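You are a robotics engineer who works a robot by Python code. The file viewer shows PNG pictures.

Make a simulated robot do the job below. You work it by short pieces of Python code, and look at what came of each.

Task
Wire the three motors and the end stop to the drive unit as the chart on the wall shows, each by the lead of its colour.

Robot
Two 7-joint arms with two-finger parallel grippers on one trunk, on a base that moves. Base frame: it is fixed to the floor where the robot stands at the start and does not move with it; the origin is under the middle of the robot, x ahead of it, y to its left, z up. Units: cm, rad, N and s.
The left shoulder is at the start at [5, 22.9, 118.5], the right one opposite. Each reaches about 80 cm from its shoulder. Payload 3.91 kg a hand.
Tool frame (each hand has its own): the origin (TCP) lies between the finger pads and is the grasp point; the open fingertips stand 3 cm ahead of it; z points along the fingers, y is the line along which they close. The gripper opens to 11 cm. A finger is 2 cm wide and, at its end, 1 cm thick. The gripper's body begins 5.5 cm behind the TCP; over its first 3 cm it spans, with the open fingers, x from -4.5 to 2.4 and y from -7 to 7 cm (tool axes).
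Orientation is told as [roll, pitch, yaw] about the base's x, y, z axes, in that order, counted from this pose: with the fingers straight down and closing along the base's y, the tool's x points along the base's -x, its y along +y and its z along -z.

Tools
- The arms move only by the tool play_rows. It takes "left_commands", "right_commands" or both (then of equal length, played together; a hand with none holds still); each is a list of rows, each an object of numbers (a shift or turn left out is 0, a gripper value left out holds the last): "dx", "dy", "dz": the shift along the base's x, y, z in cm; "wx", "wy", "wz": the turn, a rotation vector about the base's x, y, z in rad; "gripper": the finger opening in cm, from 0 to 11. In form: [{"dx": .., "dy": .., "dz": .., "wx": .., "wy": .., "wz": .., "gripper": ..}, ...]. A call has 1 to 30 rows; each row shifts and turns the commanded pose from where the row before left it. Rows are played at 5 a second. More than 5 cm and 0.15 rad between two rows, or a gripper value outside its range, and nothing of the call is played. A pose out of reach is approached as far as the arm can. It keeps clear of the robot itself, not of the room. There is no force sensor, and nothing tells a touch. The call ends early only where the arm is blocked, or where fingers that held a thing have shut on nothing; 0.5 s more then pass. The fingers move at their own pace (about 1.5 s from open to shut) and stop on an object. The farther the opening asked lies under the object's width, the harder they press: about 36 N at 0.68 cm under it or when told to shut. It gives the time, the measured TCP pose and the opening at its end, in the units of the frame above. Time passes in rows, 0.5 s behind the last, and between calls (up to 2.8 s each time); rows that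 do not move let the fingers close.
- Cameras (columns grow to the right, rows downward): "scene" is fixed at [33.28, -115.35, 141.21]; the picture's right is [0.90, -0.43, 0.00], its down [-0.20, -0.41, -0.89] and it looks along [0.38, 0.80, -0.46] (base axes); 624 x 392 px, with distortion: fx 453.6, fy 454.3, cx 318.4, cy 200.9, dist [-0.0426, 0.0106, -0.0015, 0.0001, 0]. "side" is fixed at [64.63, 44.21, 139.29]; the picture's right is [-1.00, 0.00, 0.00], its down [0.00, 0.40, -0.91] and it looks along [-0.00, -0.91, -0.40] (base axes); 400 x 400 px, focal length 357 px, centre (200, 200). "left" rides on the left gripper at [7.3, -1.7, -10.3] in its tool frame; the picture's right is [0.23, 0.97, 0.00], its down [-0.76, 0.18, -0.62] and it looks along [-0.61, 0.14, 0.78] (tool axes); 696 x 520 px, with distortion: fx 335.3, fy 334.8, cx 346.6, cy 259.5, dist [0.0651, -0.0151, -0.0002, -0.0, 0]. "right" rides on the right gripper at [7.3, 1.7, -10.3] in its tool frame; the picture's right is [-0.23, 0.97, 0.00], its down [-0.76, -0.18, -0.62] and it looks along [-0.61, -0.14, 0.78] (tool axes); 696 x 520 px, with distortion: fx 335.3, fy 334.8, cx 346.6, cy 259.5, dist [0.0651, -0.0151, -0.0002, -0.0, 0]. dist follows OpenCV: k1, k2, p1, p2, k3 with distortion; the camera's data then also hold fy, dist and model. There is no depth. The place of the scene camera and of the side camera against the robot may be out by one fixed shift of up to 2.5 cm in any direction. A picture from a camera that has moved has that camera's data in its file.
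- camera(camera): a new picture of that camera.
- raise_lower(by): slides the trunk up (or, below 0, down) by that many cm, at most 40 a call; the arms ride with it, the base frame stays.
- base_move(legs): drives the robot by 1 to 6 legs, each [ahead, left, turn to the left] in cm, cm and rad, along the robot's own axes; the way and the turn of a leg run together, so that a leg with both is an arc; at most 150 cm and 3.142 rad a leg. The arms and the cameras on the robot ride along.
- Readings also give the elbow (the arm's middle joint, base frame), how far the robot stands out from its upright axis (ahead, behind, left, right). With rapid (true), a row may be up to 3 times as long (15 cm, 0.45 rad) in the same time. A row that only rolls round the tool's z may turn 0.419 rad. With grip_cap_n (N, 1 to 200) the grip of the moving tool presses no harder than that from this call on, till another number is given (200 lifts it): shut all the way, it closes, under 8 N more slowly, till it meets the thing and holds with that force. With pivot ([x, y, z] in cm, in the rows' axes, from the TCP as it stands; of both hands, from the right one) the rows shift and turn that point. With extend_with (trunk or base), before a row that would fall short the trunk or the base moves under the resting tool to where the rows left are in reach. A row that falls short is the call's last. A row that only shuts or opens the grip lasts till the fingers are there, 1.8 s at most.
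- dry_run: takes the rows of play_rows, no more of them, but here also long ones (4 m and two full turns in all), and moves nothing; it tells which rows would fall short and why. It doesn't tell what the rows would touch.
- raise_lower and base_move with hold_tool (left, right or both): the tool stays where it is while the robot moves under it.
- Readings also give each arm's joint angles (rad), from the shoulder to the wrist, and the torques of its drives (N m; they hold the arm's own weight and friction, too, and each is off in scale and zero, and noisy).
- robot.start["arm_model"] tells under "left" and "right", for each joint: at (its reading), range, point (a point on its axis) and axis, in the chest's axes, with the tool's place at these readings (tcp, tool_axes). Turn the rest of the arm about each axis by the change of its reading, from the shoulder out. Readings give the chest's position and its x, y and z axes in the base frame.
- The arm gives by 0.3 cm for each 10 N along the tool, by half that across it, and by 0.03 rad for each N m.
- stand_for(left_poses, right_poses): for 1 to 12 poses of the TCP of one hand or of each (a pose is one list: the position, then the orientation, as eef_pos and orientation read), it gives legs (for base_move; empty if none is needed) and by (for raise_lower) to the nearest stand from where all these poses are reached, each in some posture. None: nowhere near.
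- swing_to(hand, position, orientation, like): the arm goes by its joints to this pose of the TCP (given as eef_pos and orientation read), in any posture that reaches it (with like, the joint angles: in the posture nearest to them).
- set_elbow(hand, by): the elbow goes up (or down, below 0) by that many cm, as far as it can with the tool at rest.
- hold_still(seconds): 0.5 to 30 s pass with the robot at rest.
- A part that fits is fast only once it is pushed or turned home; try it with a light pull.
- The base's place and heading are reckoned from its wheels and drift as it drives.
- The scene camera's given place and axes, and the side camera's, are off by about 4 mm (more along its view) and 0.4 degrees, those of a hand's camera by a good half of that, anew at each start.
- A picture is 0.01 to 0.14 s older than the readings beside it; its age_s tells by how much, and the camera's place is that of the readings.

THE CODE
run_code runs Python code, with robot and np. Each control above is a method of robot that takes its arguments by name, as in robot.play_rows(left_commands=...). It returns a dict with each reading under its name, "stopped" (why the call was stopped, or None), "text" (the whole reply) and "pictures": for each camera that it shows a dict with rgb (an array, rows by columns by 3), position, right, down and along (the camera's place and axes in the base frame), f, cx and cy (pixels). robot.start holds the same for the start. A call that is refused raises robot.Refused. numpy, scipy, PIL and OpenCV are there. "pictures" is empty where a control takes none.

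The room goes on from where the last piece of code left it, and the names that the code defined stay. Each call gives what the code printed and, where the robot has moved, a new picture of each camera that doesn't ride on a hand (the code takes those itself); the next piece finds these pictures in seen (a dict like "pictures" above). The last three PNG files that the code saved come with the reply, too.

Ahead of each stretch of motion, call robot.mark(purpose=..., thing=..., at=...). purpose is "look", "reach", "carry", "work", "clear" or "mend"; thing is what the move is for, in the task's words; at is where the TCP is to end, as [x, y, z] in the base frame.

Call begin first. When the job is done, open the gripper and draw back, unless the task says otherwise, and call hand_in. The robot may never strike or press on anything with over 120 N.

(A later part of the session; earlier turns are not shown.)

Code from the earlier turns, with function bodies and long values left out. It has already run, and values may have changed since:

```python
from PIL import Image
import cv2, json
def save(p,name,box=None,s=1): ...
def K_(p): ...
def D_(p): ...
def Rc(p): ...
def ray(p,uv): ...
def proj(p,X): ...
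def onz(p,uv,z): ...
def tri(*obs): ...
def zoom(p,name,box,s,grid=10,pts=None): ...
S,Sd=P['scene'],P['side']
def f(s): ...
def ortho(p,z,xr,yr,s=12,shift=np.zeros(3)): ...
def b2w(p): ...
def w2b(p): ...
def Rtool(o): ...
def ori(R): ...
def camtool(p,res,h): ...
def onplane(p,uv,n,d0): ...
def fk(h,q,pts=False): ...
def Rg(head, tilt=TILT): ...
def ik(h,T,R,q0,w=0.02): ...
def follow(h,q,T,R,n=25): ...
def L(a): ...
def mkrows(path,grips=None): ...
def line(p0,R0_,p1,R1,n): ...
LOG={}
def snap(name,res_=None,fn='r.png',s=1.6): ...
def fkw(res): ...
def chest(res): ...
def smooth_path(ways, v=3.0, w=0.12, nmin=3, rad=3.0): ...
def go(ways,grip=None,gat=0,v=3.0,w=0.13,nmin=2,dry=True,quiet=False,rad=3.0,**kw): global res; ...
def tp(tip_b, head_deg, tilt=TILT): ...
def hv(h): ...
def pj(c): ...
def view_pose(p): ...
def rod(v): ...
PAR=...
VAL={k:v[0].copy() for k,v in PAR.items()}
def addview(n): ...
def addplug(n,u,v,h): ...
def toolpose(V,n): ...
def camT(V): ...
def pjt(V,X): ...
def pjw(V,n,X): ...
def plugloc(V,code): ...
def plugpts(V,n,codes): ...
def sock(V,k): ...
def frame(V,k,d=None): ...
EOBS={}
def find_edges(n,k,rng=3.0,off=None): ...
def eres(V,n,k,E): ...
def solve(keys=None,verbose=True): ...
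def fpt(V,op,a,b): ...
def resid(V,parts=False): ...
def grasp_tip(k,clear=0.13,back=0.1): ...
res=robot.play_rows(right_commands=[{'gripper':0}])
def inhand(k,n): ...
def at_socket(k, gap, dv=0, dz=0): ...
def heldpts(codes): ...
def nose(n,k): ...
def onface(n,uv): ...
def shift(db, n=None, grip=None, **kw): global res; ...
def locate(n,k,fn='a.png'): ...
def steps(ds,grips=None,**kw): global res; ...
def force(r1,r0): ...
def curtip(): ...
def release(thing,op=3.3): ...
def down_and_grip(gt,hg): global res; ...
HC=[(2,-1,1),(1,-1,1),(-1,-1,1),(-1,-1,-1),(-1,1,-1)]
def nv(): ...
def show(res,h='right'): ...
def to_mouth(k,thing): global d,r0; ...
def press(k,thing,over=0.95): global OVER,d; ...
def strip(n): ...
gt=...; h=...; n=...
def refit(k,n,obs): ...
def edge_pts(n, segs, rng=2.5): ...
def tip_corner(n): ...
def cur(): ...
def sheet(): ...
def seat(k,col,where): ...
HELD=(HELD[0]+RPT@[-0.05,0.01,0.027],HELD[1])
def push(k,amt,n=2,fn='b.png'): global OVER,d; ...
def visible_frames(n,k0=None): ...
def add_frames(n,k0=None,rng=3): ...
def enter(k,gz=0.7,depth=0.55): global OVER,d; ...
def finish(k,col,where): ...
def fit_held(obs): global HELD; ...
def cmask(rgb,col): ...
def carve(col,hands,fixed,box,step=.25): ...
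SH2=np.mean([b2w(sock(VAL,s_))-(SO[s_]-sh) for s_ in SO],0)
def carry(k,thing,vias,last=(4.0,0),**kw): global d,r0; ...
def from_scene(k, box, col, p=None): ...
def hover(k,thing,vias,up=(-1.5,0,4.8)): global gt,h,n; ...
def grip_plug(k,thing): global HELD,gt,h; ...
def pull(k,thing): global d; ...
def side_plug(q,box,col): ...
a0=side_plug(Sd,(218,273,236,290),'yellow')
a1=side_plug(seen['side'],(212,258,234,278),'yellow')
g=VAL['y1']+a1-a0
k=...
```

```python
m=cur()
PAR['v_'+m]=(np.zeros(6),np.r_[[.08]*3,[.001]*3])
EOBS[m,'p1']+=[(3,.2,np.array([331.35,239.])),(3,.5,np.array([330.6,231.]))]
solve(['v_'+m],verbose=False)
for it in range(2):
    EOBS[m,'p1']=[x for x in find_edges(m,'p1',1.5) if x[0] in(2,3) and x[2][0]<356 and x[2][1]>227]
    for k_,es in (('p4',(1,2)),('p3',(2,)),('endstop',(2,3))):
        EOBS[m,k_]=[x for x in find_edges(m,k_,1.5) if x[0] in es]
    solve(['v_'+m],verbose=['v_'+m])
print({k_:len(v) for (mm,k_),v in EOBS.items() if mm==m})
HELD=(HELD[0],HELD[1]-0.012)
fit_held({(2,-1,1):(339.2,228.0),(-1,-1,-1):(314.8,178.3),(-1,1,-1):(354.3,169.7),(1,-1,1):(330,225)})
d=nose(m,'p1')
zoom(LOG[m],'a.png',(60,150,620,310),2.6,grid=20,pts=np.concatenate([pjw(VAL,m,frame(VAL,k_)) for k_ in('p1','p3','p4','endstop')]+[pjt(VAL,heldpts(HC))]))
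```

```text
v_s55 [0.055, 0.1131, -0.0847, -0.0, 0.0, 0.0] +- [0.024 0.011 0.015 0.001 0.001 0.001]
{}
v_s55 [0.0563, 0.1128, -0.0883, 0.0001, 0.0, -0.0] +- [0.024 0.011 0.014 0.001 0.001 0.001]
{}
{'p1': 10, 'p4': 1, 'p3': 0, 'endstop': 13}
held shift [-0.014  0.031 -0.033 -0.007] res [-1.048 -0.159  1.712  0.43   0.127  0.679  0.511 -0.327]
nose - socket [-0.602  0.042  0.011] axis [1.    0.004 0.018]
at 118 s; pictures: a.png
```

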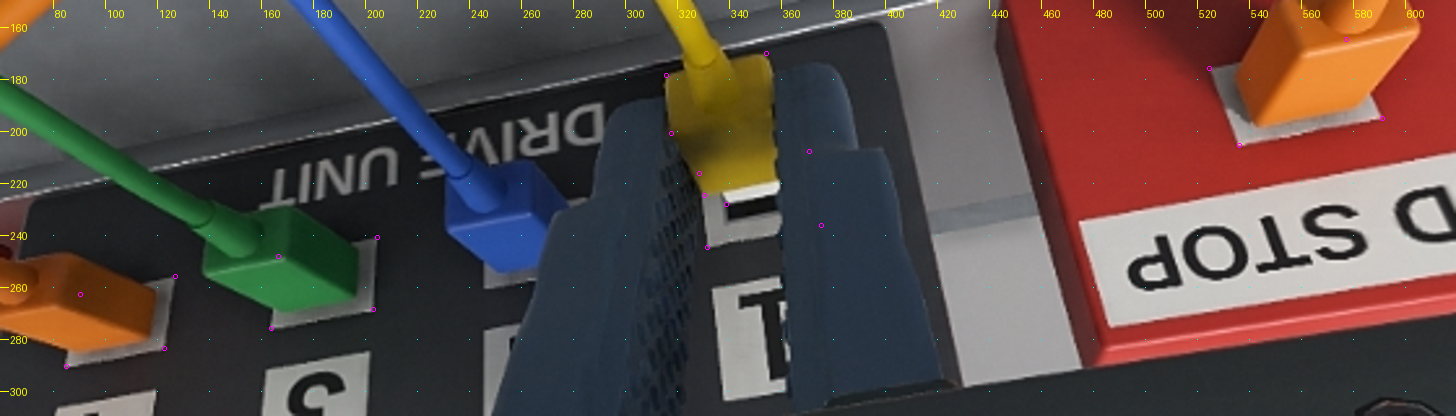

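```python
d[1]+=0.008
F=enter('p1',gz=1.0)
if d[0]>0.14 and F[0]<9: finish('p1','yellow','port 1')
```

```text
stopped None t 119.7 pos(b) [ 87.641 -22.013  92.4  ] open 1.57 q [1.047, 0.396, -0.979, 1.274, 0.675, -1.344, 0.686]
  err(b) [-0.196  0.005 -0.068] fk err [-0.279 -0.099  0.049]
force [1.886 0.407 0.474]
{}
v_s56 [0.0, 0.0, 0.0, 0.0, 0.0, 0.0] +- [0.04  0.04  0.04  0.001 0.001 0.001]
{}
nose - socket [ 0.307 -0.05   0.002] axis [1.    0.004 0.015]
over 0.2431592504051024 [222.7 224.5 226.4 228.1 234.9 251.9 256.8 262.2]
stopped None t 120.6 pos(b) [ 88.329 -21.98   92.55 ] open 1.57 q [1.068, 0.368, -0.977, 1.208, 0.688, -1.337, 0.653]
  err(b) [-0.798  0.034  0.082] fk err [-0.922  0.136  0.107]
force [15.173  0.411 -0.224]
{}
v_s57 [0.0, 0.0, 0.0, 0.0, 0.0, 0.0] +- [0.04  0.04  0.04  0.001 0.001 0.001]
{}
nose - socket [0.96  0.023 0.06 ] axis [1.    0.004 0.001]
over 0.8800796280185128 [222.7 227.6 244.9 249.8 255.3 269.9]
stopped None t 121.6 pos(b) [ 88.255 -22.017  92.46 ] open 1.57 q [1.049, 0.387, -0.976, 1.255, 0.667, -1.326, 0.677]
  err(b) [ 0.258  0.002 -0.008] fk err [ 0.244  0.112 -0.105]
force [-7.945 -1.012  1.474]
{}
v_s58 [0.0, 0.0, 0.0, 0.0, 0.0, 0.0] +- [0.04  0.04  0.04  0.001 0.001 0.001]
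{}
nose - socket [ 0.942  0.02  -0.013] axis [1.    0.005 0.027]
[222.7 226.3 228.  245.4 250.5 255.9 266.3]
at 122 s; pictures: scene, side, sheet.png
```

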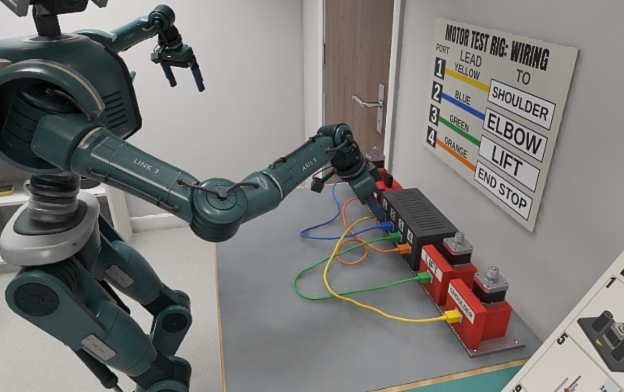

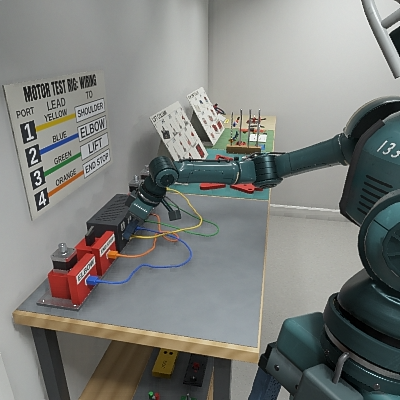

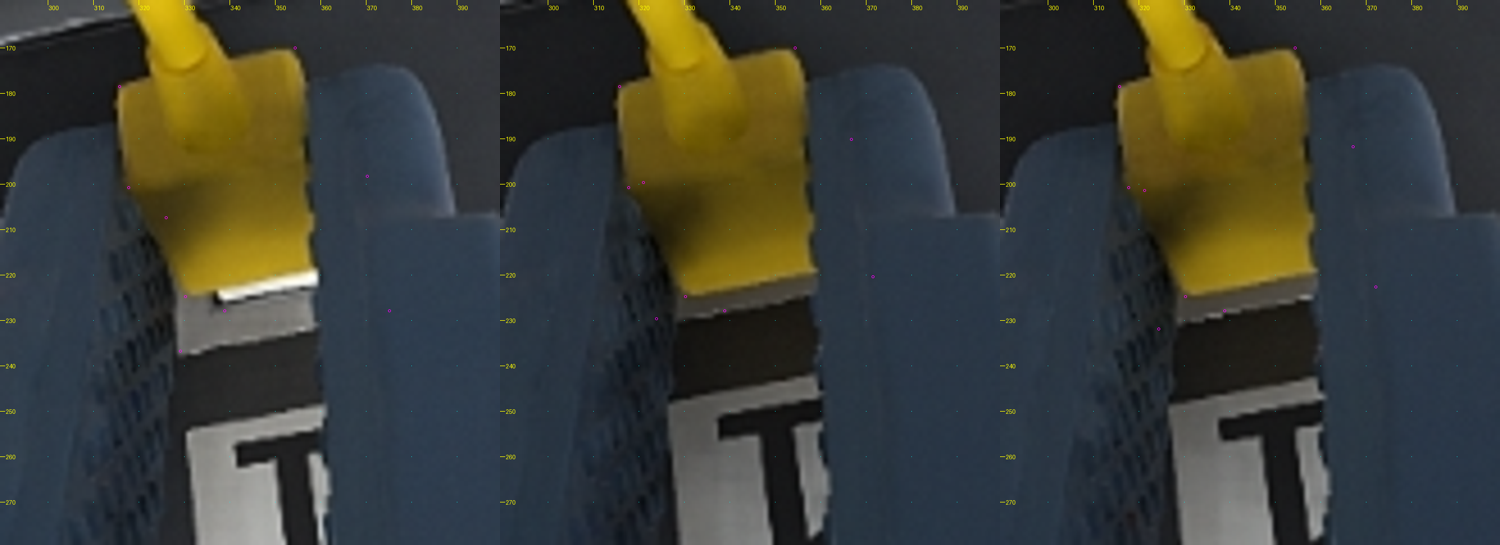

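```python
release('yellow plug in port 1',3.1)
tg=tp([67,-29,103],0)
robot.mark(purpose='clear',thing='drive unit and leads',at=L(tg[0]))
go([tp(curtip()+[-2.4,0,5.5],0),tg],grip=11,gat=5)
m=nv();p=snap(m,fn=None);addview(m)
im=Image.fromarray(p['rgb']).crop((0,0,696,330)).rotate(180).resize((1566,742),Image.LANCZOS);im.save('a.png')
zoom(robot.camera(camera='scene')['pictures']['scene'],'b.png',(280,140,530,370),4.5,grid=50)
zoom(robot.camera(camera='side')['pictures']['side'],'c.png',(30,160,240,320),5,grid=50)
```

```text
stopped None t 122.7 pos(b) [ 87.945 -22.     92.43 ] open 3.11 q [1.047, 0.391, -0.974, 1.262, 0.674, -1.335, 0.677]
  err(b) [-0.052  0.018 -0.038] fk err [-0.096  0.003 -0.11 ]
stopped None t 125.7 pos(b) [ 65.271 -28.993 105.56 ] open 10.94 q [0.97, 0.958, -0.747, 2.328, 1.026, -1.801, 1.051]
  rows 13 err(b) [-0.229  0.007 -0.038] fk err [-0.107 -0.068 -0.045] rot [-0.003  0.003 -0.003]
at 126 s; pictures: scene, side, a.png, b.png, c.png
```

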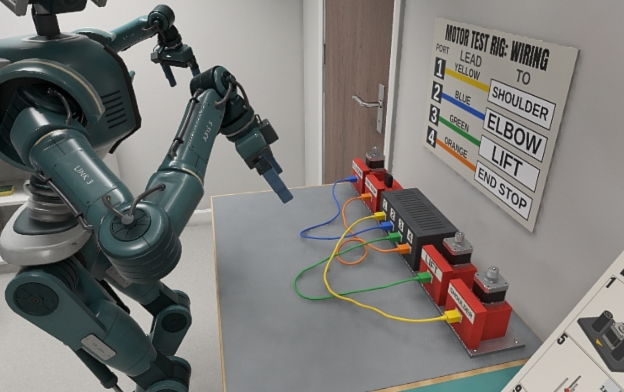

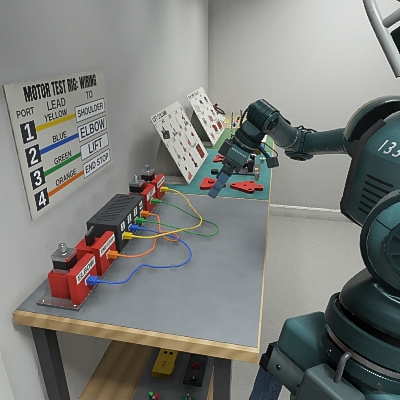

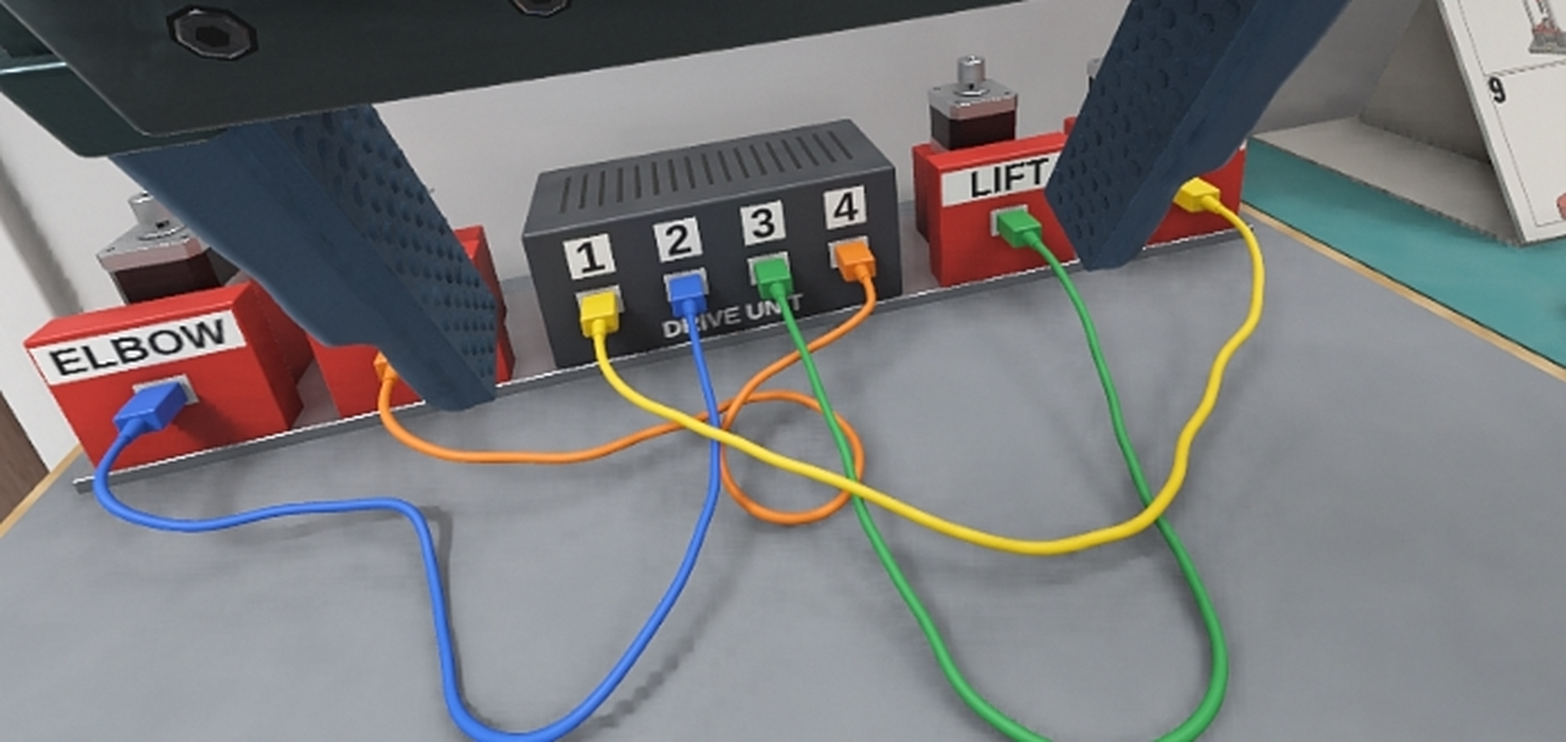

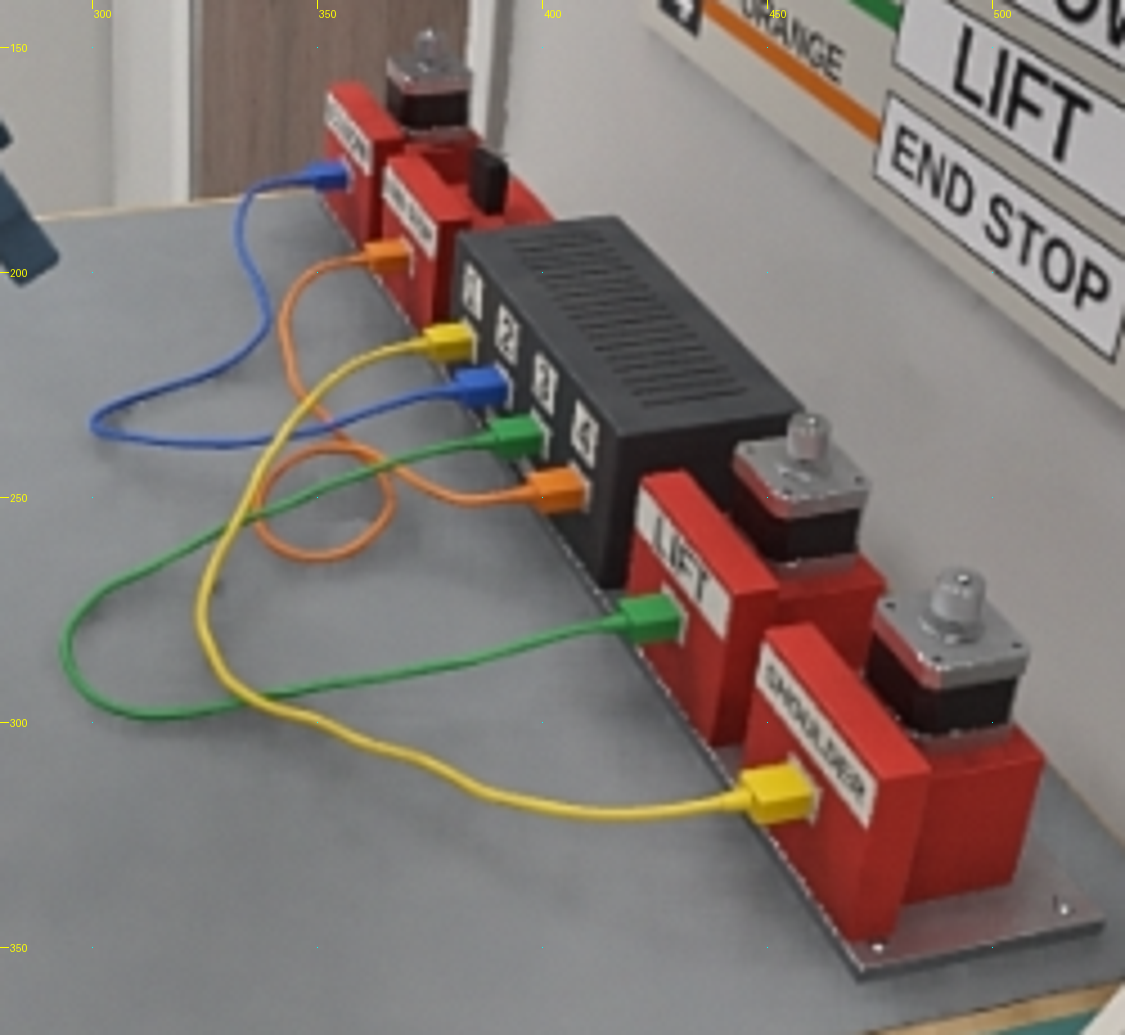

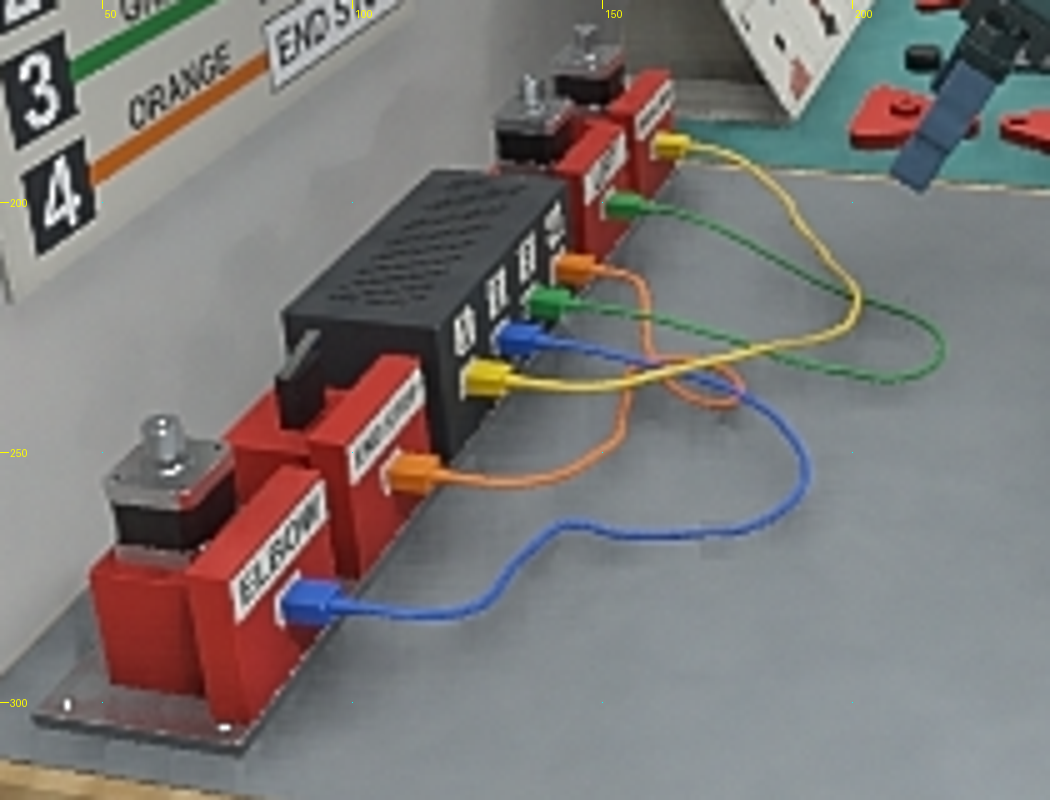

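Request:
hand_in()

```text
Handed in.
```

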